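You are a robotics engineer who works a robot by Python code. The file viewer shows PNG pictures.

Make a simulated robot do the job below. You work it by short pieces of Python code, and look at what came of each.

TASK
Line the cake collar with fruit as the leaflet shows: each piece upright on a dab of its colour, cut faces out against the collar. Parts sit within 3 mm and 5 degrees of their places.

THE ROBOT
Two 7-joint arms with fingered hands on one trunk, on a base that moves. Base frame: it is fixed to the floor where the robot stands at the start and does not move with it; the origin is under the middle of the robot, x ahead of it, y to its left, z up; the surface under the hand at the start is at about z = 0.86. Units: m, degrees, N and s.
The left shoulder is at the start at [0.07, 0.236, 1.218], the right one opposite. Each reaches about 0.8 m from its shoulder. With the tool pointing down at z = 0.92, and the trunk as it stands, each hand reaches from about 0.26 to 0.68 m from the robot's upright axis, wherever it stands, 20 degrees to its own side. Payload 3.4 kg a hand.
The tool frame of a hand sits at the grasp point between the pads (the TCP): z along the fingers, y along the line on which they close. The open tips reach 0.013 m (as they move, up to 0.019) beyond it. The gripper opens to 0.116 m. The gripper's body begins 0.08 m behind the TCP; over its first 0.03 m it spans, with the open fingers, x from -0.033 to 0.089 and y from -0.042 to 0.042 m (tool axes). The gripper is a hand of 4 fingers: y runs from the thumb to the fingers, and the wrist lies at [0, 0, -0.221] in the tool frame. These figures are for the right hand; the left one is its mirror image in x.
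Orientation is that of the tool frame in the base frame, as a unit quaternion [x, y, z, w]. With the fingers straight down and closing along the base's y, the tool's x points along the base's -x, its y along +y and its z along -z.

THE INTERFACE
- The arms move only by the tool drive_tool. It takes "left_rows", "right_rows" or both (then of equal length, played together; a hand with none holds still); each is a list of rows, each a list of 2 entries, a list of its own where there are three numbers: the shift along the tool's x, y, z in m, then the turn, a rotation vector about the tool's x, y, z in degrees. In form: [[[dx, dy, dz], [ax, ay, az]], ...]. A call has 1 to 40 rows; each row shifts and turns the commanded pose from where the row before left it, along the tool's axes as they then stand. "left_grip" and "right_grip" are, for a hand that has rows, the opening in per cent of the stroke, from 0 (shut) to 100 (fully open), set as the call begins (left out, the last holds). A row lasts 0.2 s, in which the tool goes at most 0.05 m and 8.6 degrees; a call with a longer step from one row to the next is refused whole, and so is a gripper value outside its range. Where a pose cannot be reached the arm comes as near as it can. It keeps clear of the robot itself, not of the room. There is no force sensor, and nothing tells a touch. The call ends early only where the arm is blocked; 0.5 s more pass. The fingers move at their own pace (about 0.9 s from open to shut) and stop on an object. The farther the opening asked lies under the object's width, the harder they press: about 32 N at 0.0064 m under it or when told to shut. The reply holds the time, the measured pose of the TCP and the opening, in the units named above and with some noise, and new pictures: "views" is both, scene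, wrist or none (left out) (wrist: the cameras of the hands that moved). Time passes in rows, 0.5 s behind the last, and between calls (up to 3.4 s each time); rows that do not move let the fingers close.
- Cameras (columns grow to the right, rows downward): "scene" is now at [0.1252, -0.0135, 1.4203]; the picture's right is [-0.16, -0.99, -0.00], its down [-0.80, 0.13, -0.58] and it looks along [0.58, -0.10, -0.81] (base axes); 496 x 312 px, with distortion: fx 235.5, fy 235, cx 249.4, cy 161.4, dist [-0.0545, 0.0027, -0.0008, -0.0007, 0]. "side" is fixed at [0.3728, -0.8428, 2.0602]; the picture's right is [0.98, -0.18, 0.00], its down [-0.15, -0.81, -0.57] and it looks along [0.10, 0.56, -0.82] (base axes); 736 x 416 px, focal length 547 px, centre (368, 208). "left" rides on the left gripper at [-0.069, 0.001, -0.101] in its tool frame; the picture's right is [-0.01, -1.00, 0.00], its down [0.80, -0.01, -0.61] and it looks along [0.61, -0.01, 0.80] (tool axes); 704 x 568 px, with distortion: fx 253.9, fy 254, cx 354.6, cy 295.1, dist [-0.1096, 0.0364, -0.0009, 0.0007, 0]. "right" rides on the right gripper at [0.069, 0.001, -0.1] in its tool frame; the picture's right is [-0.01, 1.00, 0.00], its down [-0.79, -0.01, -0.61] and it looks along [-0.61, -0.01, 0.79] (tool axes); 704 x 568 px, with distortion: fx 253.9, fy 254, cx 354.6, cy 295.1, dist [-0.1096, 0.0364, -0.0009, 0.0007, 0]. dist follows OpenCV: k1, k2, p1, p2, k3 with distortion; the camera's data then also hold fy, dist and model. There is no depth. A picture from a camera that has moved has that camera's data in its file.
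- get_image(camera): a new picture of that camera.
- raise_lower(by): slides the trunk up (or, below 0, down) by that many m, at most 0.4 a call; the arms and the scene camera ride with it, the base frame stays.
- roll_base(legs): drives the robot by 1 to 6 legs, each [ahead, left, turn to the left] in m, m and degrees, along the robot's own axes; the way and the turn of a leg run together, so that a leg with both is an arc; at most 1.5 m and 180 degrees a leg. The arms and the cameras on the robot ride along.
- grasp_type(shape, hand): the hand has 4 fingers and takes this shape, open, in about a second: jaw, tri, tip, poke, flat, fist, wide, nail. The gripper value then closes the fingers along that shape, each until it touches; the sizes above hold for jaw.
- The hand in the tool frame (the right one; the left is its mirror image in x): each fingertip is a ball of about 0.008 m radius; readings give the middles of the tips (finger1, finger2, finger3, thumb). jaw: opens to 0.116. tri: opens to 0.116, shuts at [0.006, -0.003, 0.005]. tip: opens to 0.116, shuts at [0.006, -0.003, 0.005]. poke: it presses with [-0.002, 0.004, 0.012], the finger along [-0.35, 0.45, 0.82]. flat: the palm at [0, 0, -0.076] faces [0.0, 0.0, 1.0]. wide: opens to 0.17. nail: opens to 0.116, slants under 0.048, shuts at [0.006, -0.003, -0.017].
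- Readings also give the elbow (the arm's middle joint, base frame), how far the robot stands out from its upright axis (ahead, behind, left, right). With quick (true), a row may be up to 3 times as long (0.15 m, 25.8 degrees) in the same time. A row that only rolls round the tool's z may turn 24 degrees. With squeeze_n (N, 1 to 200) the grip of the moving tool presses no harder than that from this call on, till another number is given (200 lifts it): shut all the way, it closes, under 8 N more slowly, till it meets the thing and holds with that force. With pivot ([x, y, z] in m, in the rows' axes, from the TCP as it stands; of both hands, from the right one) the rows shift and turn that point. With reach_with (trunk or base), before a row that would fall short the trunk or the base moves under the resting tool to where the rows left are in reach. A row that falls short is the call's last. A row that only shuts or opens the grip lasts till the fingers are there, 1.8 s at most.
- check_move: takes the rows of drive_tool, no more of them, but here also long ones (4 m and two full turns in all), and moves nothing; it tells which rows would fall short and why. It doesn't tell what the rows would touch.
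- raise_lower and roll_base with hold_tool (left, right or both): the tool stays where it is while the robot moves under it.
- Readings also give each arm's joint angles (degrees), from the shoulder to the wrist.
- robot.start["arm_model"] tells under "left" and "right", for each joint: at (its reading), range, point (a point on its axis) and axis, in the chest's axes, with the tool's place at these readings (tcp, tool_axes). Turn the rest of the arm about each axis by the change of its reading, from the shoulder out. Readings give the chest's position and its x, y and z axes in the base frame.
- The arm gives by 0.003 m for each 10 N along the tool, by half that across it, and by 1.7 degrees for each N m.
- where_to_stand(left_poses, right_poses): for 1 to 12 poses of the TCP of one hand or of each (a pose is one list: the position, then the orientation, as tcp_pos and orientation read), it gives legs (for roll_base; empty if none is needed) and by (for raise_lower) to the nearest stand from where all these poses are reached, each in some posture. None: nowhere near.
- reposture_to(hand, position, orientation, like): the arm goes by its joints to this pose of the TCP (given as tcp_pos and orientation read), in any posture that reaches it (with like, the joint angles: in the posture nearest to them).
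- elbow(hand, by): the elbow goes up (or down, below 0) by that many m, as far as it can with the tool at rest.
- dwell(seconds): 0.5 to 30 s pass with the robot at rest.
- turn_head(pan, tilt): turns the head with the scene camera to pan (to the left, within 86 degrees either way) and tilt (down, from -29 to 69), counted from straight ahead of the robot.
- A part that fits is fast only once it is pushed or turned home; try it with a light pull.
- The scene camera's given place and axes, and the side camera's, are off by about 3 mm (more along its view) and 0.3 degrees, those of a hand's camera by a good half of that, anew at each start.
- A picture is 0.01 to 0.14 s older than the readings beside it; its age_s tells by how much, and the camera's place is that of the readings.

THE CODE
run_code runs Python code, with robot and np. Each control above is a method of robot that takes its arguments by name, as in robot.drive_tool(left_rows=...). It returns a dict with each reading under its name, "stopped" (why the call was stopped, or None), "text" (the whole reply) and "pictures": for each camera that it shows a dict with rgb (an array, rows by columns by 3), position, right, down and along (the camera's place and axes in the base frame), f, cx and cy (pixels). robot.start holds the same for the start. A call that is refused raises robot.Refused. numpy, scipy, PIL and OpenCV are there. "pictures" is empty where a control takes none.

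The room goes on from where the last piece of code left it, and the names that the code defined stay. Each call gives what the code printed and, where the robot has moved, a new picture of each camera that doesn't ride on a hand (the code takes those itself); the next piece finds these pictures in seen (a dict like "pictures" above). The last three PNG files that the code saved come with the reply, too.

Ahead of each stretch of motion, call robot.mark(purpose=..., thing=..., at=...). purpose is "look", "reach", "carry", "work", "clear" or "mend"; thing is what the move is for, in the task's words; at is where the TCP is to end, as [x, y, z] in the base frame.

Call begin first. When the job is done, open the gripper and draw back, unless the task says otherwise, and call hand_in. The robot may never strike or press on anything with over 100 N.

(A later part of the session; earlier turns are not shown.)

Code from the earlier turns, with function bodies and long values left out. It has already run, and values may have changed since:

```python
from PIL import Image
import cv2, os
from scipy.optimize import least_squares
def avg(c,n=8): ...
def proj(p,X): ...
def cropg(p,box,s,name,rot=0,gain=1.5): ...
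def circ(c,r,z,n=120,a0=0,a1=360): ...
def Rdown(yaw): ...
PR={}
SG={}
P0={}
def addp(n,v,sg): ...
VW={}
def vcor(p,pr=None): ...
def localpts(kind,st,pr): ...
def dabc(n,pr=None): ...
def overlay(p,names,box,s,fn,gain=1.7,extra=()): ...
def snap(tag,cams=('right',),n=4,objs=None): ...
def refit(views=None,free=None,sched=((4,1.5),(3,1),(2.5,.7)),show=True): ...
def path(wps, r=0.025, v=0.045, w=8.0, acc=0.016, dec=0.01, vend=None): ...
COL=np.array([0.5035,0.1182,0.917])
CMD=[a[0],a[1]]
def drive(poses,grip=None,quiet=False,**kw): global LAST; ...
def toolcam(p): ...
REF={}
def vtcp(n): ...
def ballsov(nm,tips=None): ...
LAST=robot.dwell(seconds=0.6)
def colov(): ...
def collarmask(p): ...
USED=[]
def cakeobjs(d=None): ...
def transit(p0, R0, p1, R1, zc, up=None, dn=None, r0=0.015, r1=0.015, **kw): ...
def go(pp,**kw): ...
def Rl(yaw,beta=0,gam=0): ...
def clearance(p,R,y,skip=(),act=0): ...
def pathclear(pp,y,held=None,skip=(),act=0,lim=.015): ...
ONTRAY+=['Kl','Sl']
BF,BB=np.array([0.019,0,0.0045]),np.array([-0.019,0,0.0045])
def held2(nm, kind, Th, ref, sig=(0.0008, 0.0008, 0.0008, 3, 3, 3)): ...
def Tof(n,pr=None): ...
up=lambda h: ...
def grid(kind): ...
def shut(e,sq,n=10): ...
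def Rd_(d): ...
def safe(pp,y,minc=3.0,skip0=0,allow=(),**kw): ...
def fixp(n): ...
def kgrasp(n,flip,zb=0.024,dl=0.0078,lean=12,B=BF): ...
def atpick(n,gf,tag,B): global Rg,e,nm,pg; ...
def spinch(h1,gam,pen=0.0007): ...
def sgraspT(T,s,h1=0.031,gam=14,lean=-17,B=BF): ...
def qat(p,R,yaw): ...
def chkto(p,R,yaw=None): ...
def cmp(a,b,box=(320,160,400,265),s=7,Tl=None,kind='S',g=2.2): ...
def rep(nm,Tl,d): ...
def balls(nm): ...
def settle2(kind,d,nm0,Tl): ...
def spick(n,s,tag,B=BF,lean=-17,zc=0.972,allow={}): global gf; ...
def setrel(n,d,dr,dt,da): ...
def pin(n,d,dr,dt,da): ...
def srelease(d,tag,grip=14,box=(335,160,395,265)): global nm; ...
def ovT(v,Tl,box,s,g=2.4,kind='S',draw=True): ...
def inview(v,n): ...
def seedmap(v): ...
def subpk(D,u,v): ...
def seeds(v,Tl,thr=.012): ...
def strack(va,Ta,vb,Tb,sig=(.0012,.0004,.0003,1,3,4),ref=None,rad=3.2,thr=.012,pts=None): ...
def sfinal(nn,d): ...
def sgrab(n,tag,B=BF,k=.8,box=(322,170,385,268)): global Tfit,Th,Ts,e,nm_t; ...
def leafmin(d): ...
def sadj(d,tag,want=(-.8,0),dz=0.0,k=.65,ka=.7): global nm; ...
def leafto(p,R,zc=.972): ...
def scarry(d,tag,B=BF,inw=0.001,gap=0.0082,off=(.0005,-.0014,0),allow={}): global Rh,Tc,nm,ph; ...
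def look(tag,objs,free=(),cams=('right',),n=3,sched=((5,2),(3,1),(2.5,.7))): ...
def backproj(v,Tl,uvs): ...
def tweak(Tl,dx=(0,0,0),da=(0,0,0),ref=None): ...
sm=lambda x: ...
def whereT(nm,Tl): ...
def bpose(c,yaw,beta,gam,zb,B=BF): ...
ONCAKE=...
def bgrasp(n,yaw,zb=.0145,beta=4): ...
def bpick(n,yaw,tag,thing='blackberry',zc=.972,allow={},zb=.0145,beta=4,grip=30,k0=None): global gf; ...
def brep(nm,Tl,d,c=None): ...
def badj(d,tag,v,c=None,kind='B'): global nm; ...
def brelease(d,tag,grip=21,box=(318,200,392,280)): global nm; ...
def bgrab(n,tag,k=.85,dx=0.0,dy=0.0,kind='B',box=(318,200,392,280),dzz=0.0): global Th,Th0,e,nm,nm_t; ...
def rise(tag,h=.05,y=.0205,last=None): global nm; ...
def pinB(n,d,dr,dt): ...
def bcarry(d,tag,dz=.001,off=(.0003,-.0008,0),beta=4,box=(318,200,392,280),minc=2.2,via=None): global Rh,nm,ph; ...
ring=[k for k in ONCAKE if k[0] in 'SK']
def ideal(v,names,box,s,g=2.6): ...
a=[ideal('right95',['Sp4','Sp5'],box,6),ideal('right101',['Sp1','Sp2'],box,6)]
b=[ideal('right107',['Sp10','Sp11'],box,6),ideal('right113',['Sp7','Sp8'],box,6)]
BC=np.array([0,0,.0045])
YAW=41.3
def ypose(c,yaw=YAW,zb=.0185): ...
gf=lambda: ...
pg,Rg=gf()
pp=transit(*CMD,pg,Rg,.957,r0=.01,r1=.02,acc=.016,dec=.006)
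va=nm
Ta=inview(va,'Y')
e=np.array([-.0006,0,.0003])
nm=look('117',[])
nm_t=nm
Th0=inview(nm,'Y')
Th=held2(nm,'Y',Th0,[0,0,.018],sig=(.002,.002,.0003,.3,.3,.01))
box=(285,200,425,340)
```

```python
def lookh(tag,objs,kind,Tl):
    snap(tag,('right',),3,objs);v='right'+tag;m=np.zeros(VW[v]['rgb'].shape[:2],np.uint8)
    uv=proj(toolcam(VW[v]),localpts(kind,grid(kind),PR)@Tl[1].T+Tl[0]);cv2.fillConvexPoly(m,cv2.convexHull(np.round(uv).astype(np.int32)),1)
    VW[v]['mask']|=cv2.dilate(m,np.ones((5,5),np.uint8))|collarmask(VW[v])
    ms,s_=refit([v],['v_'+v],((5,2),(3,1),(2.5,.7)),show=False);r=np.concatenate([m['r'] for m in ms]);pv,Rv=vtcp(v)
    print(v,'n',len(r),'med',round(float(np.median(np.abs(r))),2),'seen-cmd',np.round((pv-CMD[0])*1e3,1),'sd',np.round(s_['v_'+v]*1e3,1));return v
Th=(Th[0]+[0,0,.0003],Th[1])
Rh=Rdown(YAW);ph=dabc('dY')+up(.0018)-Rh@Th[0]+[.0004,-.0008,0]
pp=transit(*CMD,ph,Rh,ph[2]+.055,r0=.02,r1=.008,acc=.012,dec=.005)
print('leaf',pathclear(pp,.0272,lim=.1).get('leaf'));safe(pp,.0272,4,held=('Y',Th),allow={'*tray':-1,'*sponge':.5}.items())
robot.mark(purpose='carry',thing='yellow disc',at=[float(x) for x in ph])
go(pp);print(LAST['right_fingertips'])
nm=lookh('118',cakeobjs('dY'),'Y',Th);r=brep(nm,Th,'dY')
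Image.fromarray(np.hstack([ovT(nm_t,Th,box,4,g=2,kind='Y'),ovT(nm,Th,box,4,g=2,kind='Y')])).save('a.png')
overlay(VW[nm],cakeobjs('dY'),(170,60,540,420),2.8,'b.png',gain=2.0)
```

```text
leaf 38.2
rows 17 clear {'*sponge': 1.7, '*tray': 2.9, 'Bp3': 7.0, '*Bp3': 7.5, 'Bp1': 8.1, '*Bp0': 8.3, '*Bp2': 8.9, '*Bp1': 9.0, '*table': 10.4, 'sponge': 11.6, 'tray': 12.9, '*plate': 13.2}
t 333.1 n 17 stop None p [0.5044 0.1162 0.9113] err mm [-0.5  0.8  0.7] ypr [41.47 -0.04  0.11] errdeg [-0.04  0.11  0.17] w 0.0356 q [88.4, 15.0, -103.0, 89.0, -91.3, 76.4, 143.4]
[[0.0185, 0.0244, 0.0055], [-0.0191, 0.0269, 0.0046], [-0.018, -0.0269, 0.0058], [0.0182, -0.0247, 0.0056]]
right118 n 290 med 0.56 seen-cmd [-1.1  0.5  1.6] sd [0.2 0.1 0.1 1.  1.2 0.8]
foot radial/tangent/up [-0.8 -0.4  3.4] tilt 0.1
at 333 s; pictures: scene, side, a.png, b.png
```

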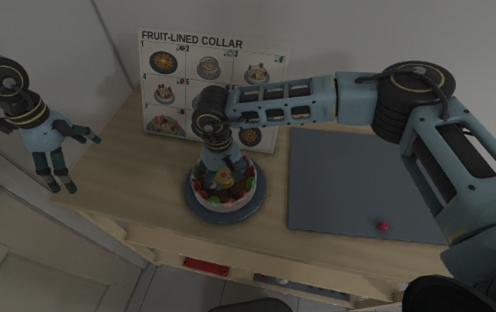

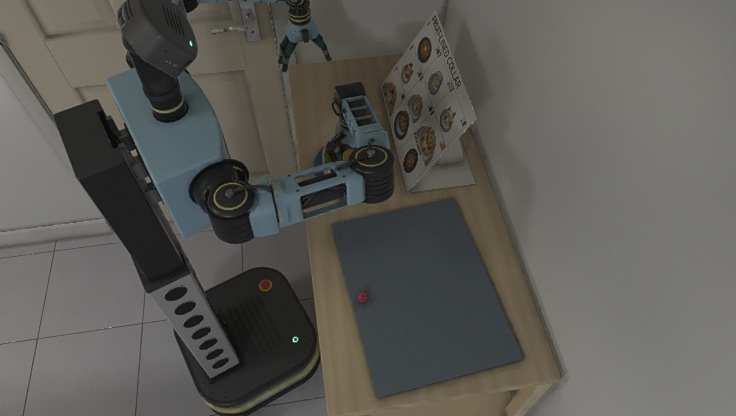

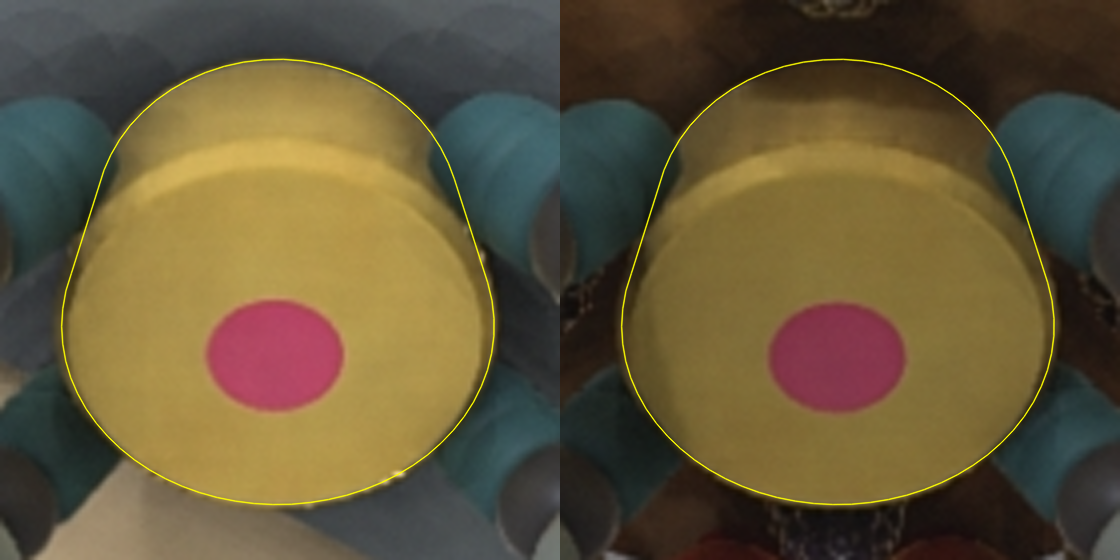

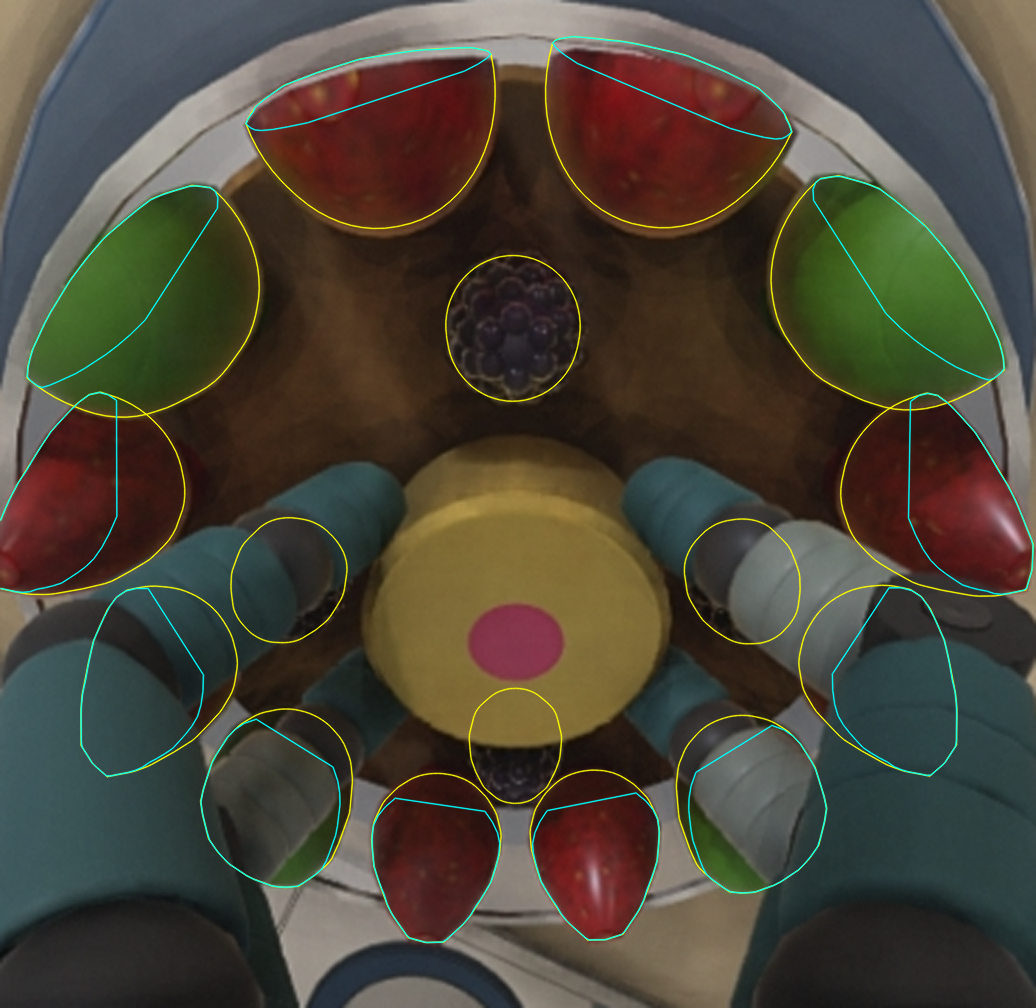

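```python
p1=CMD[0]+Rd_('dY')@np.array([.7,.3,-2.8])/1e3
drive(path([tuple(CMD),(p1,CMD[1])],acc=.004,dec=.002))
nm=lookh('119',cakeobjs('dY'),'Y',Th);r=brep(nm,Th,'dY')
Image.fromarray(np.hstack([ovT('right118',Th,box,4,g=2,kind='Y'),ovT(nm,Th,box,4,g=2,kind='Y')])).save('a.png')
```

```text
t 334.0 n 3 stop None p [0.5056 0.1167 0.9082] err mm [-0.   1.   0.4] ypr [41.47 -0.04  0.11] errdeg [-0.04  0.11  0.17] w 0.0367 q [88.1, 14.9, -103.2, 88.6, -91.6, 76.2, 143.2]
right119 n 277 med 0.42 seen-cmd [-0.9  0.6  1.2] sd [0.2 0.1 0.  0.9 1.2 0.8]
foot radial/tangent/up [0.2 0.  0.2] tilt 0.1
at 334 s; pictures: scene, side, a.png
```

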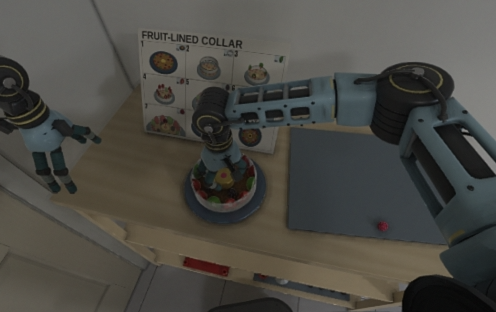

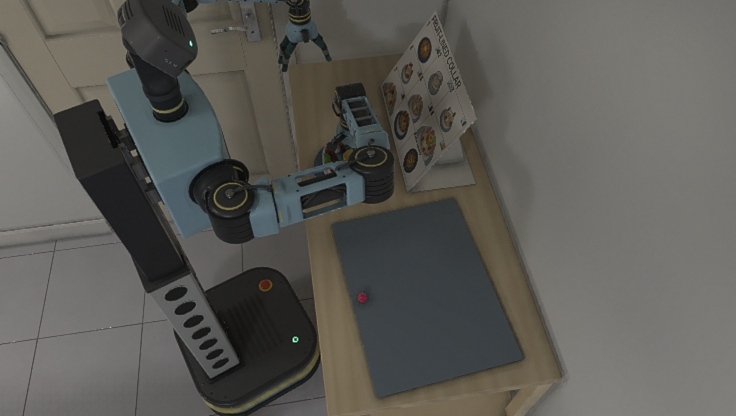

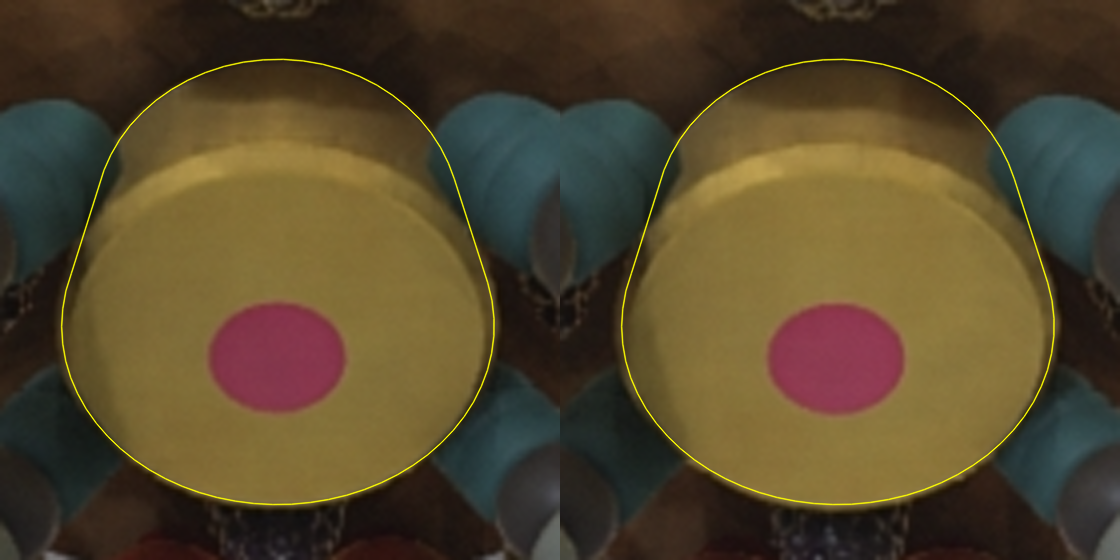

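```python
robot.mark(purpose='clear',thing='yellow disc',at=[float(x) for x in CMD[0]+up(.05)])
nm0=nm;drive([tuple(CMD)],grip=40,squeeze_n=200);print(LAST['right_fingertips'])
pv,Rv=vtcp(nm0);t=pv+Rv@Th[0];REF['Yp']=np.zeros(3);addp('Yp',[t[0],t[1],0,PR['cake'][2]-.0002,0,0],[.001,.001,.01,.0003,.002,.002]);ONCAKE.append('Yp');USED.append('dY')
nm=look('120',cakeobjs(),free=['Yp']);print(np.round((Tof('Yp')[0]-dabc('dY'))*1e3,1))
rise('121',y=.0312);print(np.round((Tof('Yp')[0]-dabc('dY'))*1e3,1))
def pink(v,c0):
    im=VW[v]['f32'];u=proj(vcor(VW[v]),np.array([c0]))[0];x0,y0=int(u[0])-32,int(u[1])-32;w=im[y0:y0+64,x0:x0+64]
    f=w[...,1]/w[...,0];lo,hi=np.percentile(f,[3,60]);m=np.clip((hi-f)/(hi-lo),0,1);k=cv2.dilate((m>.7).astype(np.uint8),np.ones((5,5),np.uint8))
    n_,lab=cv2.connectedComponents(k);m=m*(lab==lab[32,32]);Y_,X_=np.mgrid[:64,:64]
    return np.array([(m*X_).sum(),(m*Y_).sum()])/m.sum()+[x0,y0],m.sum()
c0=dabc('dY')+up(.028);obs={v:pink(v,c0) for v in ('right120','right121')};print(obs)
def rs(x):
    o=[]
    for v,(u,A) in obs.items():
        uv=proj(vcor(VW[v]),circ(x[:3],x[3],x[2])).astype(np.float32);M=cv2.moments(uv);o+=[M['m10']/M['m00']-u[0],M['m01']/M['m00']-u[1],(np.sqrt(M['m00'])-np.sqrt(A))]
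    return o
s=least_squares(rs,np.r_[c0,.0077],x_scale=1e-3,diff_step=1e-4);print(np.round((s.x[:3]-dabc('dY'))*1e3,1),s.x[3],np.round(s.fun,2))
```

```text
t 335.0 n 1 stop None p [0.5056 0.1168 0.9081] err mm [-0.   1.1  0.3] ypr [41.47 -0.04  0.11] errdeg [-0.04  0.11  0.17] w 0.0457 q [88.1, 14.8, -103.2, 88.5, -91.6, 76.2, 143.2]
[[0.0188, 0.0309, 0.0034], [-0.0194, 0.0313, 0.0051], [-0.0191, -0.0306, 0.0048], [0.0191, -0.03, 0.0042]]
right120 n 296 med 0.46 seen tcp [0.5048 0.1164 0.9087] -cmd mm [-0.8  0.7  0.9] deg [-0.07  0.26  0.2 ]
[0.6 0.  0.4]
rows 4 clear {'Bp3': 4.5, 'Bp1': 5.9, 'sponge': 10.3, 'Kp0': 13.9, 'Kp9': 14.9}
t 336.3 n 4 stop None p [0.5055 0.116  0.9579] err mm [-0.1  0.3  0.1] ypr [41.47 -0.15  0.07] errdeg [0.07 0.15 0.17] w 0.0459 q [92.5, 16.2, -99.5, 90.8, -87.7, 80.9, 143.3]
right121 n 406 med 0.44 seen tcp [0.505  0.116  0.9583] -cmd mm [-0.6  0.3  0.6] deg [-0.03  0.12  0.18]
[1.  0.1 0.2]
{'right120': (array([353.6393, 289.1094]), np.float64(739.1306697151633)), 'right121': (array([354.4038, 242.2418]), np.float64(466.1050087975554))}
[ 0.3  0.1 28.7] 0.007845642314522469 [-0.03 -0.01  0.07  0.04  0.01 -0.09]
at 336 s; pictures: scene, side, b.png
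```

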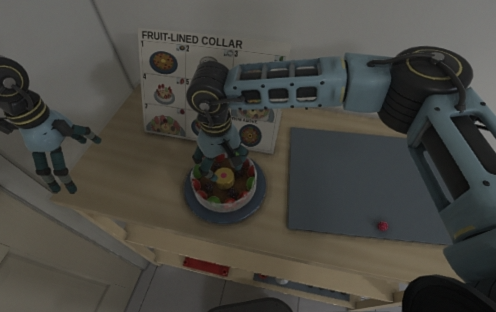

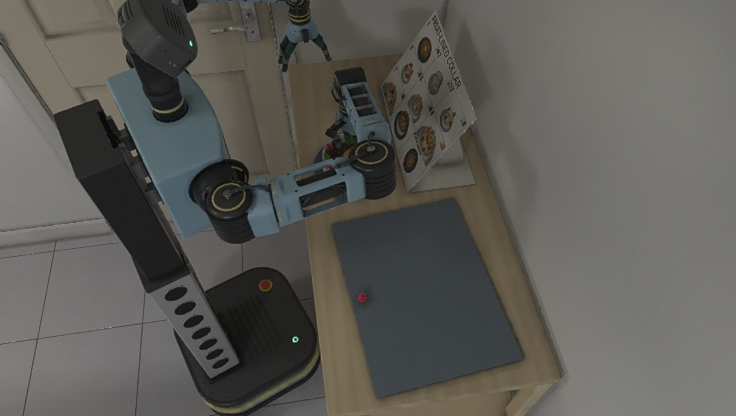

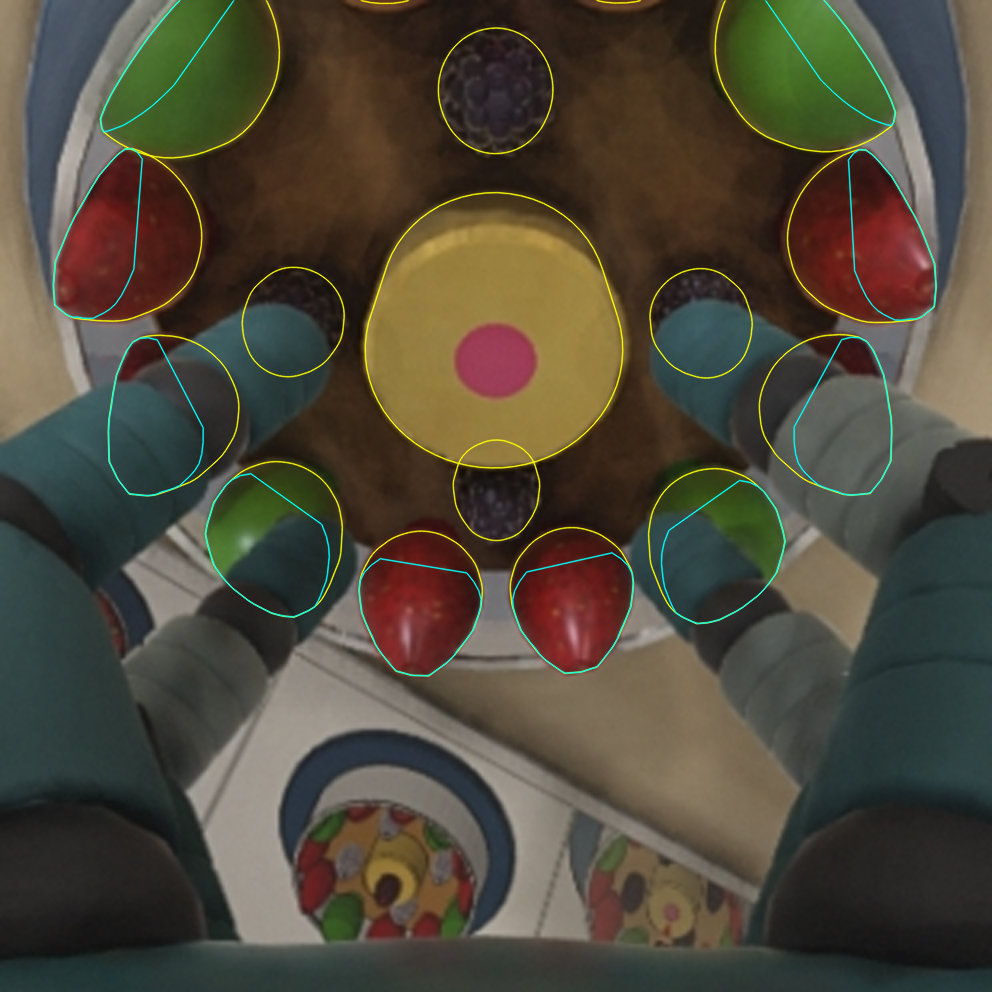

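```python
PINK=s.x[:3].copy();PR['Yp'][:2]=PINK[:2];P0['Yp']=PR['Yp'].copy()
print(clearance(*bpose(PINK,45,-3,0,.0115),.022,act=1))
bpick('R',50,'122',thing='raspberry',zc=.957,zb=.0112,beta=-3)
```

```text
{'Yp': 5.6, 'Bp0': 10.0}
leaf None
rows 16 clear {'tray': 3.2, 'R': 6.9, 'table': 10.6}
t 340.7 n 16 stop None p [ 0.4737 -0.2737  0.8859] err mm [ 0.5 -0.1  0.8] ypr [50.16 -0.23 -2.76] errdeg [-0.04  0.33  0.16] w 0.035 q [91.1, 104.9, -116.6, 137.5, -109.8, 70.5, 96.0]
right122 n 48 med 0.45 seen tcp [ 0.4735 -0.2735  0.8866] -cmd mm [0.2 0.1 1.4] deg [-0.13  0.28  0.13]
R refit by [-0.1 -0.5 -0. ] ball in piece [ 0.3  0.2 12.6] e [-0.3 -0.2 -1.4] rot [-0.1  0.3 -0.1]
[[0.0197, 0.0254, 0.0038], [-0.0186, 0.0251, 0.004], [-0.0187, -0.0248, 0.0047], [0.0186, -0.0244, 0.0042]]
at 341 s; pictures: scene, side, a.png
```

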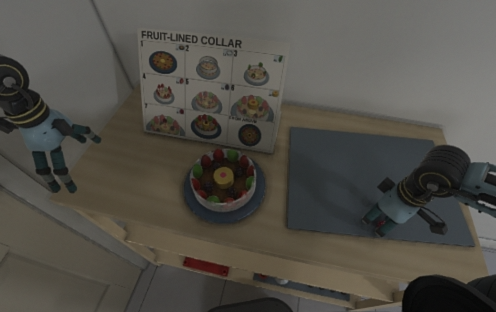

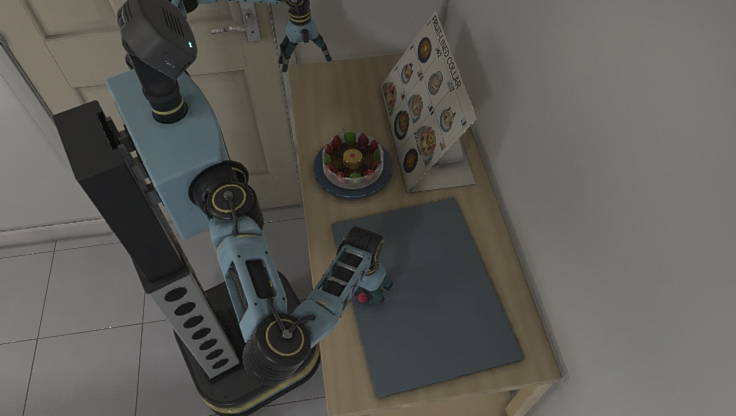

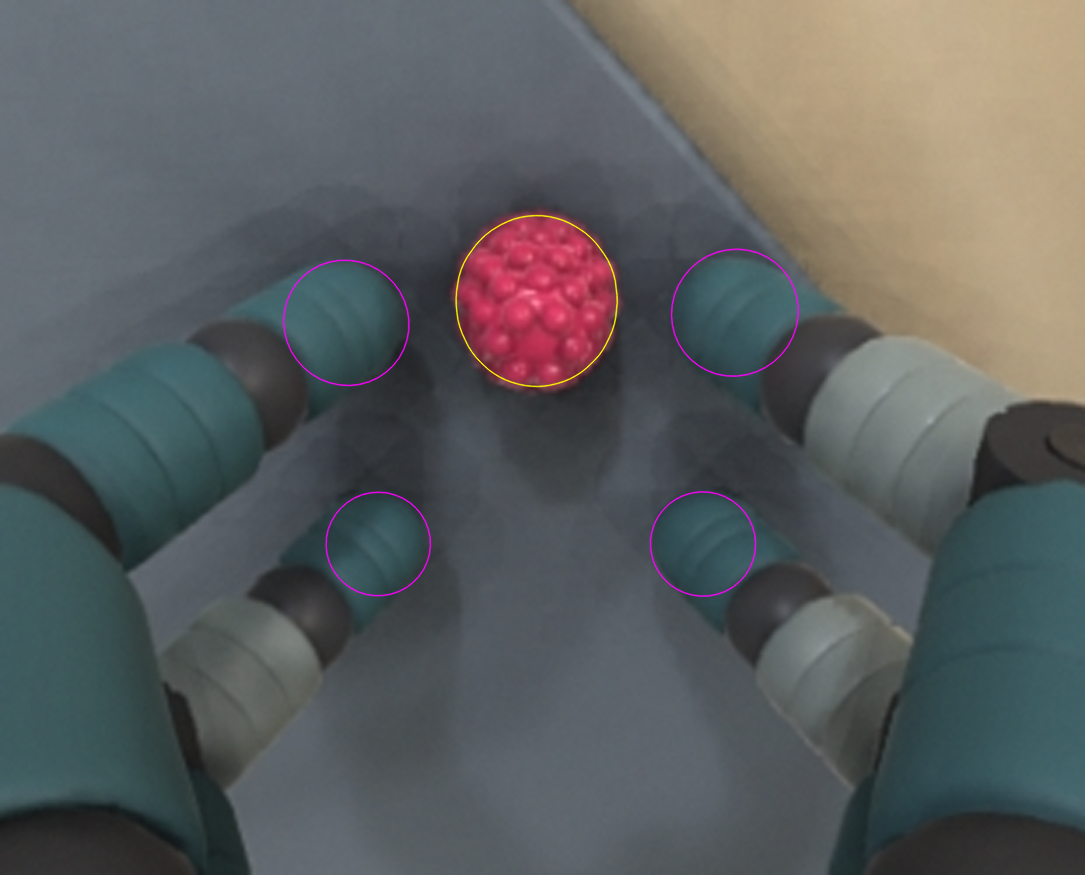

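```python
bgrab('R','123',k=1.0,kind='R')
Tf=held2(nm,'R',Th,[0,0,.01],sig=(.001,.001,.0003,.3,.3,.01));print(np.round((Tf[0]-Th[0])*1e3,1))
```

```text
e [-0.3 -0.2 -1.4]
t 343.1 n 9 stop None p [ 0.4733 -0.2732  0.8848] err mm [0.4 0.5 1.1] ypr [50.16 -0.27 -2.66] errdeg [-0.09  0.43  0.17] w 0.0106 q [90.9, 104.7, -116.8, 137.4, -110.0, 70.2, 96.1]
[[0.019, 0.0183, 0.0045], [-0.0184, 0.0072, 0.0047], [-0.0186, -0.0058, 0.0045], [0.019, -0.0161, 0.0042]]
few marks: using last correction
right123 n 1 med 0.0 seen tcp [ 0.4741 -0.2727  0.8832] -cmd mm [ 1.2  1.  -0.5] deg [-0.13  0.35  0.18]
tips seen [[ 19.   17.8   2.6]
 [ 19.  -15.9   2.8]]
ball in piece [1.7 0.5 9.4]
held n 50 med 0.33 moved mm [ 0.1 -0.2  0.1] deg [-0.  0.  0.] sd [0.1 0.1 0.3] [0.3 0.3 0. ]
[ 0.1 -0.2 -0.1]
at 343 s; pictures: scene, side, a.png
```

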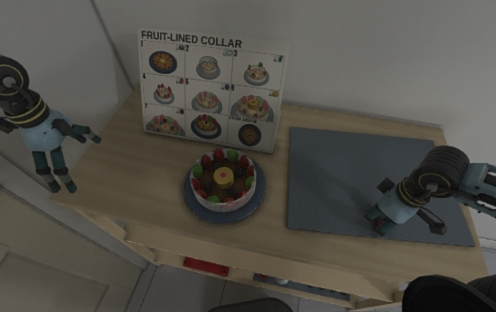

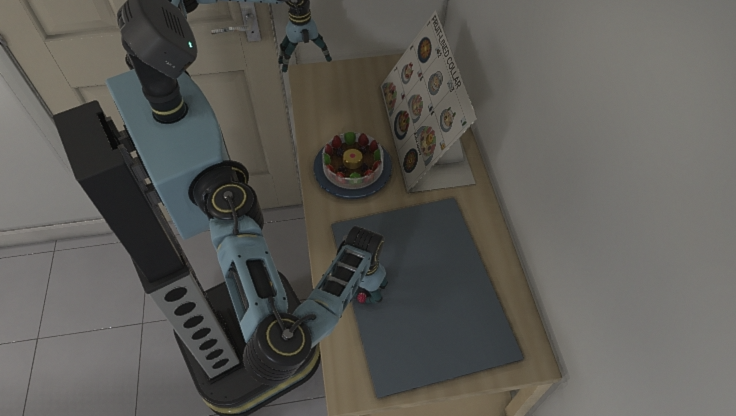

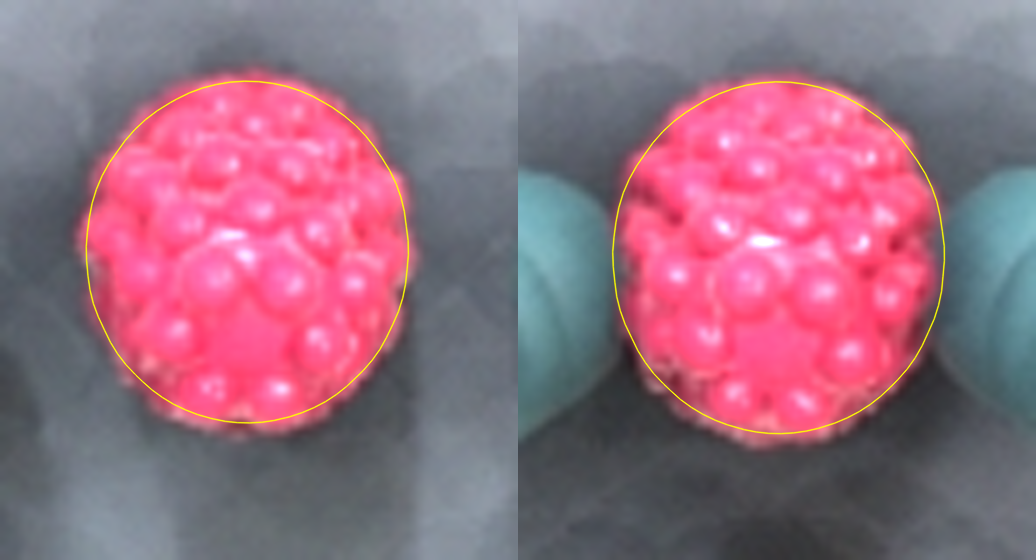

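```python
Th=held2(nm,'R',(Tf[0]+np.array([-.0009,0,.0019]),Tf[1]),[0,0,.01],sig=(.001,.001,.00005,.1,.1,.01));print(np.round(CMD[1]@(BF-Th[0])*1e3,1))
TOP=PINK-up(.0003)
Rh=Rl(45,-3);ph=TOP+up(.002)-Rh@Th[0]+[.0006,-.0006,0]
pp=transit(*CMD,ph,Rh,ph[2]+.026,r0=.025,r1=.008,acc=.012,dec=.005)
safe(pp,.0175,2.5,held=('R',Th),act=1,allow={'*tray':-2.5,'*Yp':.5,'tray':1}.items())
robot.mark(purpose='carry',thing='raspberry',at=[float(x) for x in ph])
go(pp);print(LAST['right_fingertips'])
nm=lookh('124',cakeobjs(),'R',Th);r=brep(nm,Th,'dY',TOP);box=(318,200,392,280)
Image.fromarray(np.hstack([ovT(nm_t,Th,box,7,g=2,kind='R'),ovT(nm,Th,box,7,g=2,kind='R')])).save('a.png')
overlay(VW[nm],cakeobjs(),(170,60,540,420),2.8,'b.png',gain=2.0,extra=[(circ(PINK,.0078,PINK[2]),(0,255,255))])
```

```text
held n 51 med 0.5 moved mm [-0.1 -0.2  0. ] deg [-0.  0. -0.] sd [0.1 0.1 0. ] [0.1 0.1 0. ]
[ 1.1  0.1 11.1]
rows 18 clear {'*tray': 0.7, '*Yp': 3.8, 'tray': 3.9, 'Yp': 6.9, '*table': 8.1, 'table': 11.3, 'Bp0': 11.5}
t 347.8 n 18 stop None p [0.5191 0.1304 0.9339] err mm [-1.   0.8  0.4] ypr [45.18  0.06 -2.83] errdeg [-0.16  0.08  0.18] w 0.0093 q [90.5, 14.1, -101.9, 87.1, -91.2, 76.2, 138.7]
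[[0.0184, 0.0187, 0.0048], [-0.0189, 0.0055, 0.0047], [-0.0186, -0.0058, 0.0045], [0.0184, -0.0162, 0.0048]]
right124 n 337 med 0.61 seen-cmd [-0.6  0.9  0.9] sd [0.2 0.2 0.1 1.2 1.  0.8]
foot radial/tangent/up [-0.1  0.2  3. ] tilt 0.2
at 348 s; pictures: scene, side, a.png, b.png
```

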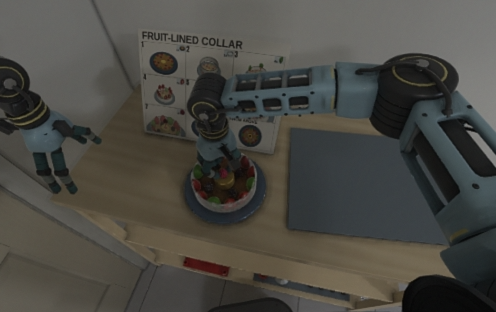

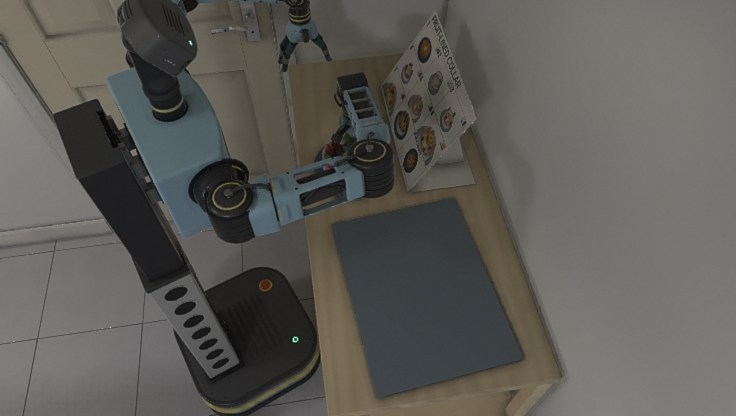

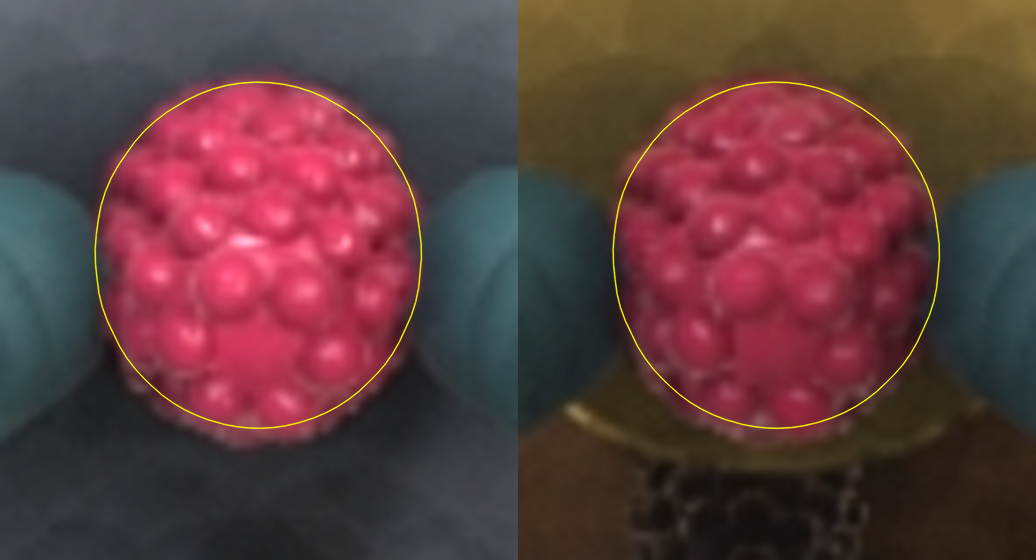

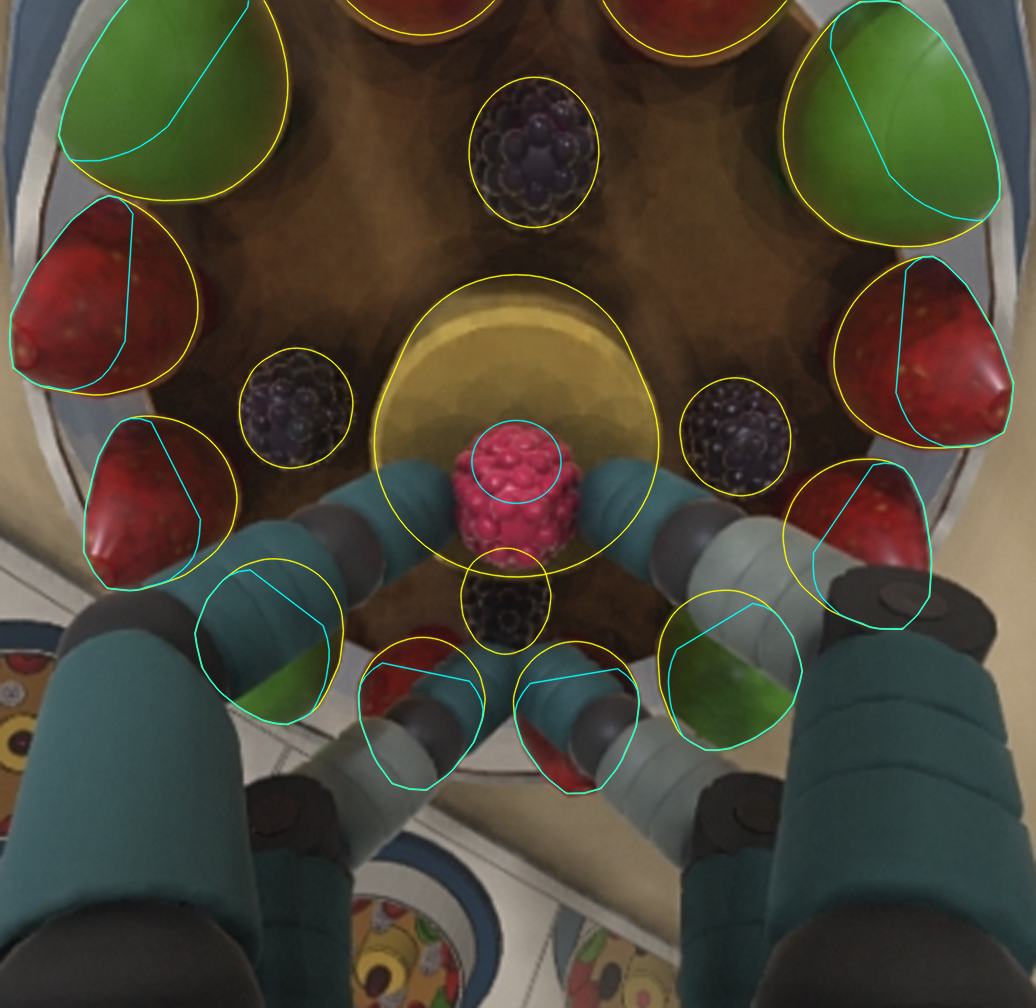

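```python
p1=CMD[0]+up(-.0024)
drive(path([tuple(CMD),(p1,CMD[1])],acc=.004,dec=.002))
nm=lookh('125',cakeobjs(),'R',Th);r=brep(nm,Th,'dY',TOP);nm0=nm
if np.hypot(r[0],r[1])<.0013 and r[2]<.002:
    robot.mark(purpose='clear',thing='raspberry',at=[float(x) for x in CMD[0]+up(.06)])
    drive([tuple(CMD)],grip=26,squeeze_n=200);print(LAST['right_fingertips'])
    nm=lookh('126',cakeobjs(),'R',Th);pv,Rv=vtcp(nm0);t=pv+Rv@Th[0];REF['Rp']=np.zeros(3)
    addp('Rp',[t[0],t[1],0,TOP[2],0,0],[.002,.002,.01,.0002,.002,.002]);Tl=held2(nm,'R',inview(nm,'Rp'),[0,0,.01],sig=(.002,.002,.0001,.1,.1,.01));brep(nm,Tl,'dY',TOP)
    Image.fromarray(np.hstack([ovT(nm0,Th,box,7,g=2,kind='R'),ovT(nm,Tl,box,7,g=2,kind='R')])).save('a.png')
```

```text
t 348.6 n 2 stop None p [0.5202 0.1292 0.9311] err mm [ 0.1 -0.4  0. ] ypr [45.18  0.06 -2.83] errdeg [-0.16  0.08  0.18] w 0.0093 q [90.3, 14.2, -102.1, 87.1, -91.4, 76.0, 138.8]
right125 n 329 med 0.64 seen-cmd [-0.6  0.2  0.8] sd [0.2 0.2 0.1 1.2 1.  0.7]
foot radial/tangent/up [ 0.  -0.5  0.5] tilt 0.3
t 349.6 n 1 stop None p [0.5201 0.1292 0.931 ] err mm [ 0.  -0.4 -0.1] ypr [45.18  0.06 -2.83] errdeg [-0.16  0.08  0.18] w 0.03 q [90.3, 14.2, -102.1, 87.1, -91.4, 76.0, 138.8]
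[[0.0181, 0.0239, 0.0045], [-0.019, 0.0228, 0.0049], [-0.0184, -0.0235, 0.0047], [0.0189, -0.0236, 0.0047]]
right126 n 364 med 0.55 seen-cmd [-0.7  0.2  0.4] sd [0.2 0.1 0.1 1.1 1.  0.7]
PIECE NOT SEEN
Traceback (most recent call last):
  File "code173", line 8, in <module>
    addp('Rp',[t[0],t[1],0,TOP[2],0,0],[.002,.002,.01,.0002,.002,.002]);Tl=held2(nm,'R',inview(nm,'Rp'),[0,0,.01],sig=(.002,.002,.0001,.1,.1,.01));brep(nm,Tl,'dY',TOP)
                                                                                                                                                   ~~~~^^^^^^^^^^^^^^^^
  File "code146", line 3, in brep
    pv,Rv=vtcp(nm);t,R=pv+Rv@Tl[0],Rv@Tl[1];c=dabc(d) if c is None else c;e_=Rd_(d).T@(t-c);print('foot radial/tangent/up',np.round(e_*1e3,1),'tilt',round(np.degrees(np.arccos(R[2,2])),1));return e_
                             ~~^^^
TypeError: 'NoneType' object is not subscriptable
at 350 s; pictures: scene, side
```

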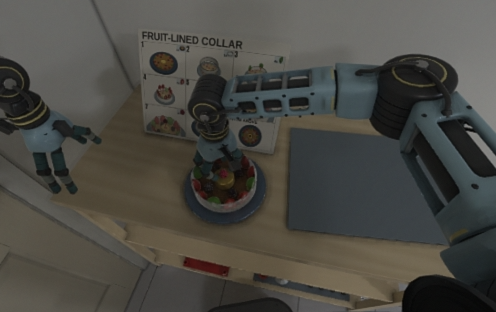

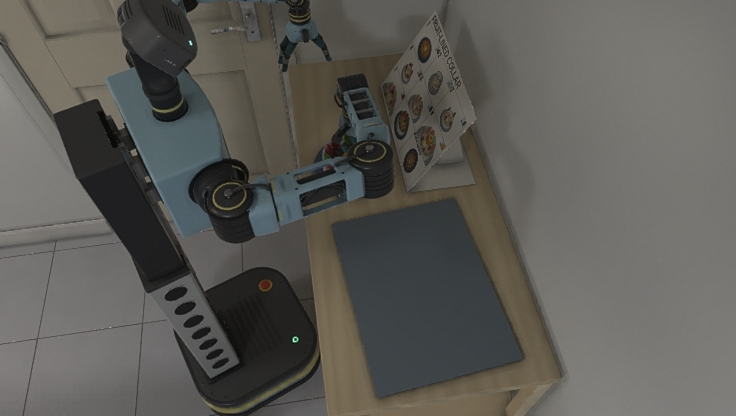

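```python
ONCAKE.append('Rp')
nm=look('127',cakeobjs(),free=['Rp']);print(np.round((Tof('Rp')[0]-TOP)*1e3,1))
Image.fromarray(np.hstack([ovT(nm0,Th,box,7,g=2,kind='R'),ovT(nm,inview(nm,'Rp'),box,7,g=2,kind='R')])).save('a.png')
```

```text
right127 n 406 med 0.53 seen tcp [0.5194 0.1297 0.9315] -cmd mm [-0.7  0.2  0.4] deg [-0.34  0.13  0.05]
[-0.  -0.6  0.1]
at 350 s; pictures: a.png
```

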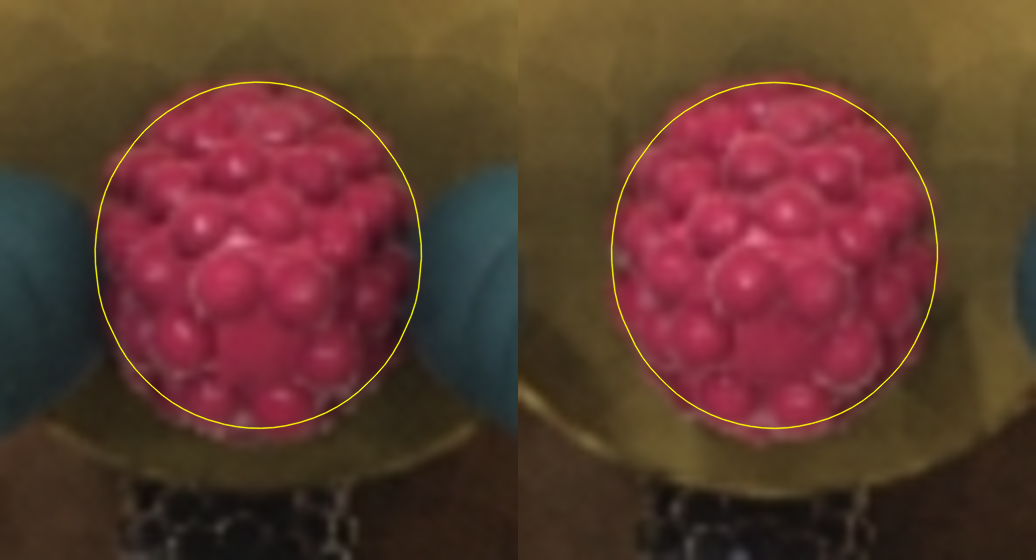

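```python
robot.mark(purpose='clear',thing='raspberry',at=[float(x) for x in CMD[0]+up(.075)])
rise('128',h=.075,y=.0235)
cropg(VW[nm],(225,60,485,320),4,'a.png',gain=2.0)
overlay(VW[nm],cakeobjs(),(225,60,485,320),4,'b.png',gain=2.0,extra=colov());print(np.round((Tof('Rp')[0]-TOP)*1e3,1))
```

```text
rows 5 clear {'Yp': 6.0, 'Bp3': 13.9}
t 351.2 n 5 stop None p [0.5189 0.1301 1.006 ] err mm [-1.2  0.5 -0.1] ypr [45.18  0.06 -2.83] errdeg [-0.16  0.08  0.18] w 0.03 q [96.9, 15.5, -96.6, 88.8, -85.5, 83.4, 138.4]
right128 n 576 med 0.51 seen tcp [0.5188 0.1296 1.0075] -cmd mm [-1.3 -0.   1.4] deg [-0.21  0.12  0.13]
[ 0.1 -0.6  0. ]
at 351 s; pictures: scene, side, a.png, b.png
```

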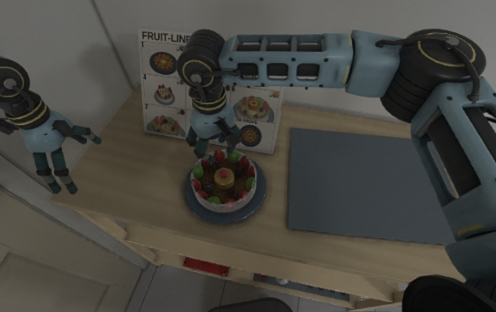

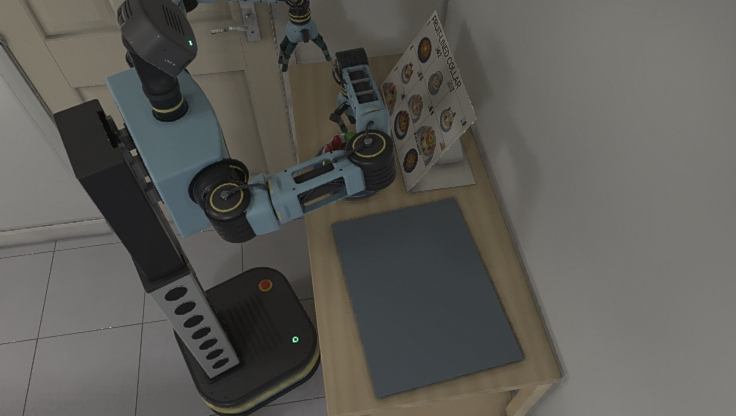

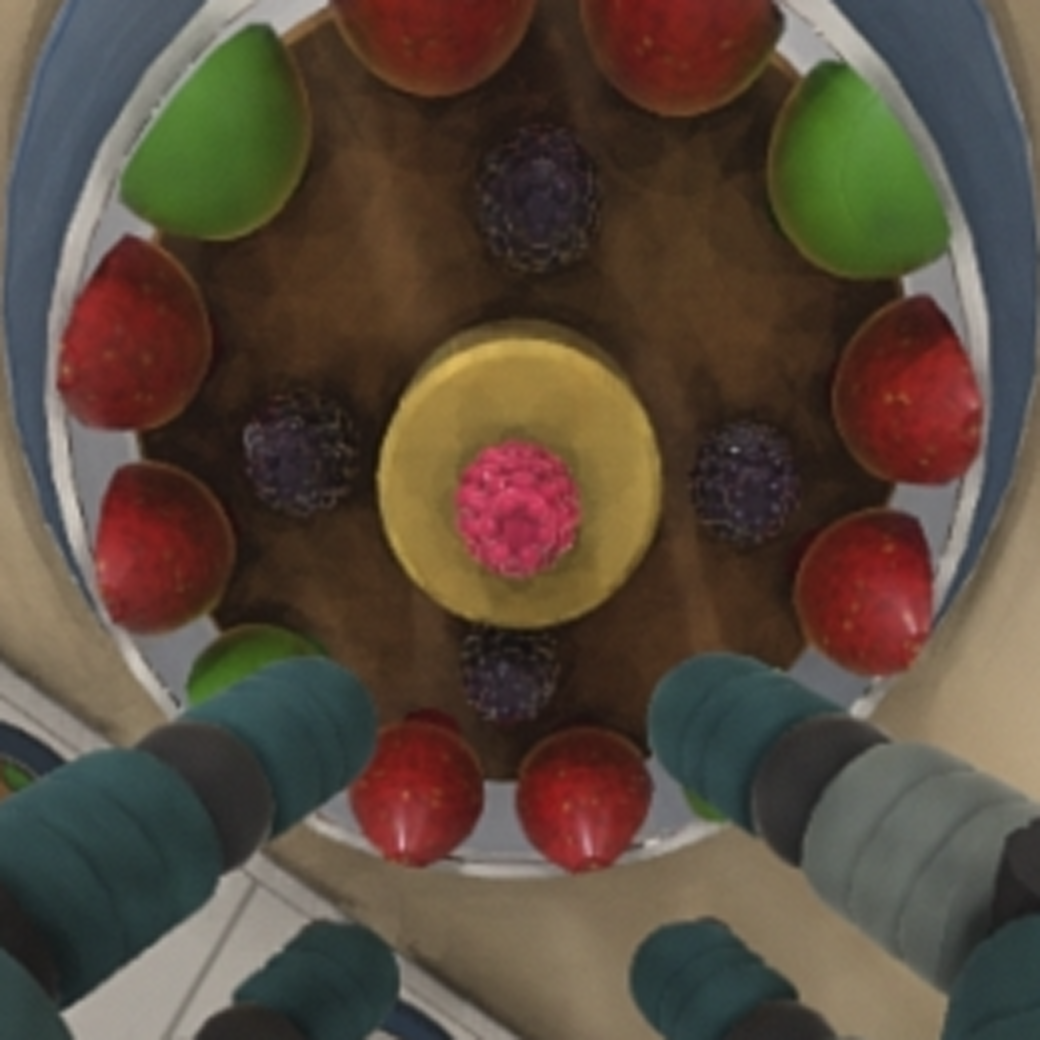

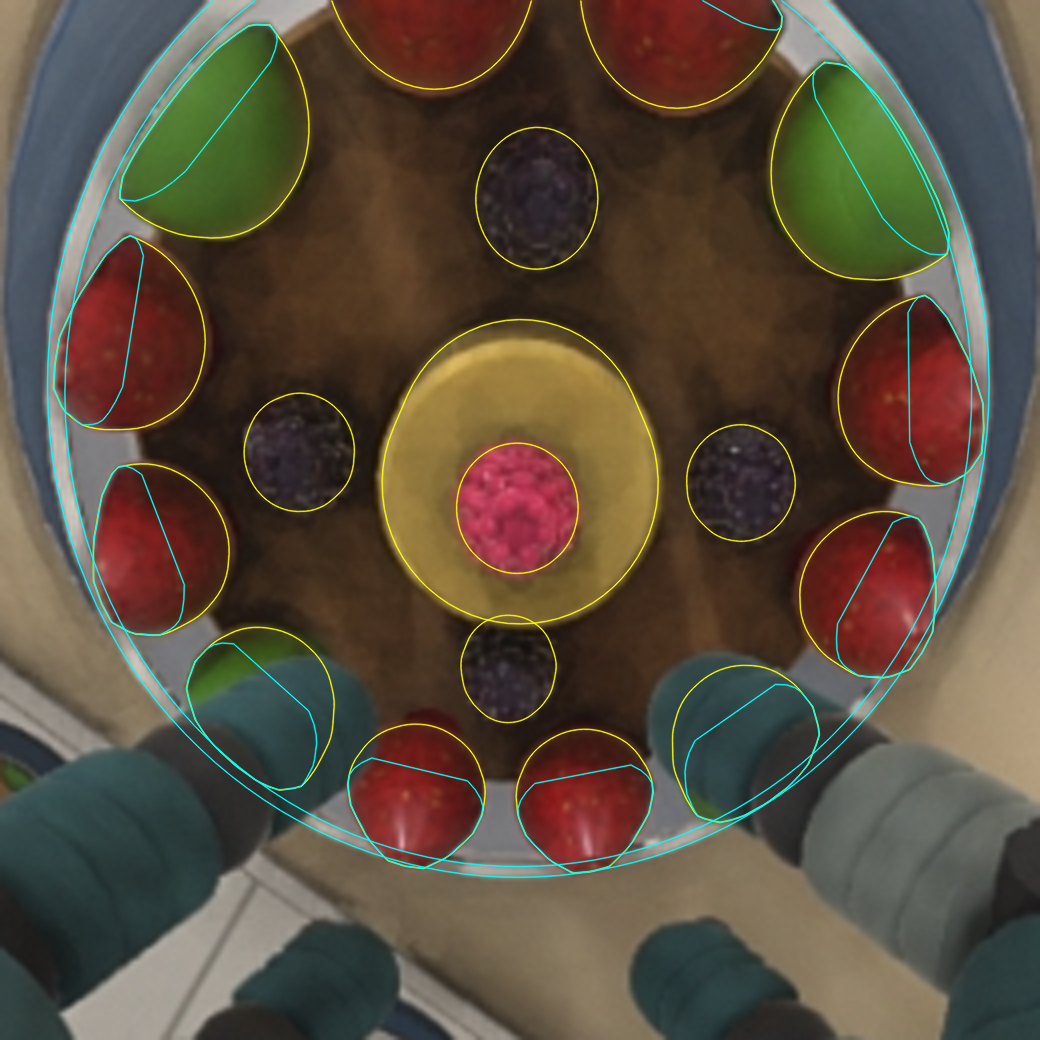

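```python
p1=np.array([.52,-.16,1.03]);pp=path([tuple(CMD),(p1,Rdown(45))],acc=.016,dec=.012)
print(pathclear(pp,.066,lim=.06))
robot.mark(purpose='clear',thing='cake',at=[float(x) for x in p1])
go(pp,grip=100)
snap('129',('left',),objs=cakeobjs());refit(['left129'],['v_left129'],show=False);overlay(VW['left129'],cakeobjs(),(275,330,465,450),5,'b.png',gain=1.9,extra=colov())
a=cropg(avg('scene',4),(170,130,280,235),6,'a.png',gain=1.9);b=cropg(avg('side',4),(300,110,405,215),6,'a.png',gain=1.9)
Image.fromarray(np.hstack([np.array(a),np.array(b)])).save('a.png')
```

```text
{}
t 354.0 n 10 stop None p [ 0.521  -0.1601  1.0305] err mm [ 1.  -0.1  0.5] ypr [45.18 -0.26  0.02] errdeg [0.17 0.19 0.18] w 0.1157 q [103.3, 75.7, -97.1, 129.1, -83.8, 92.2, 118.7]
at 354 s; pictures: scene, side, b.png, a.png
```

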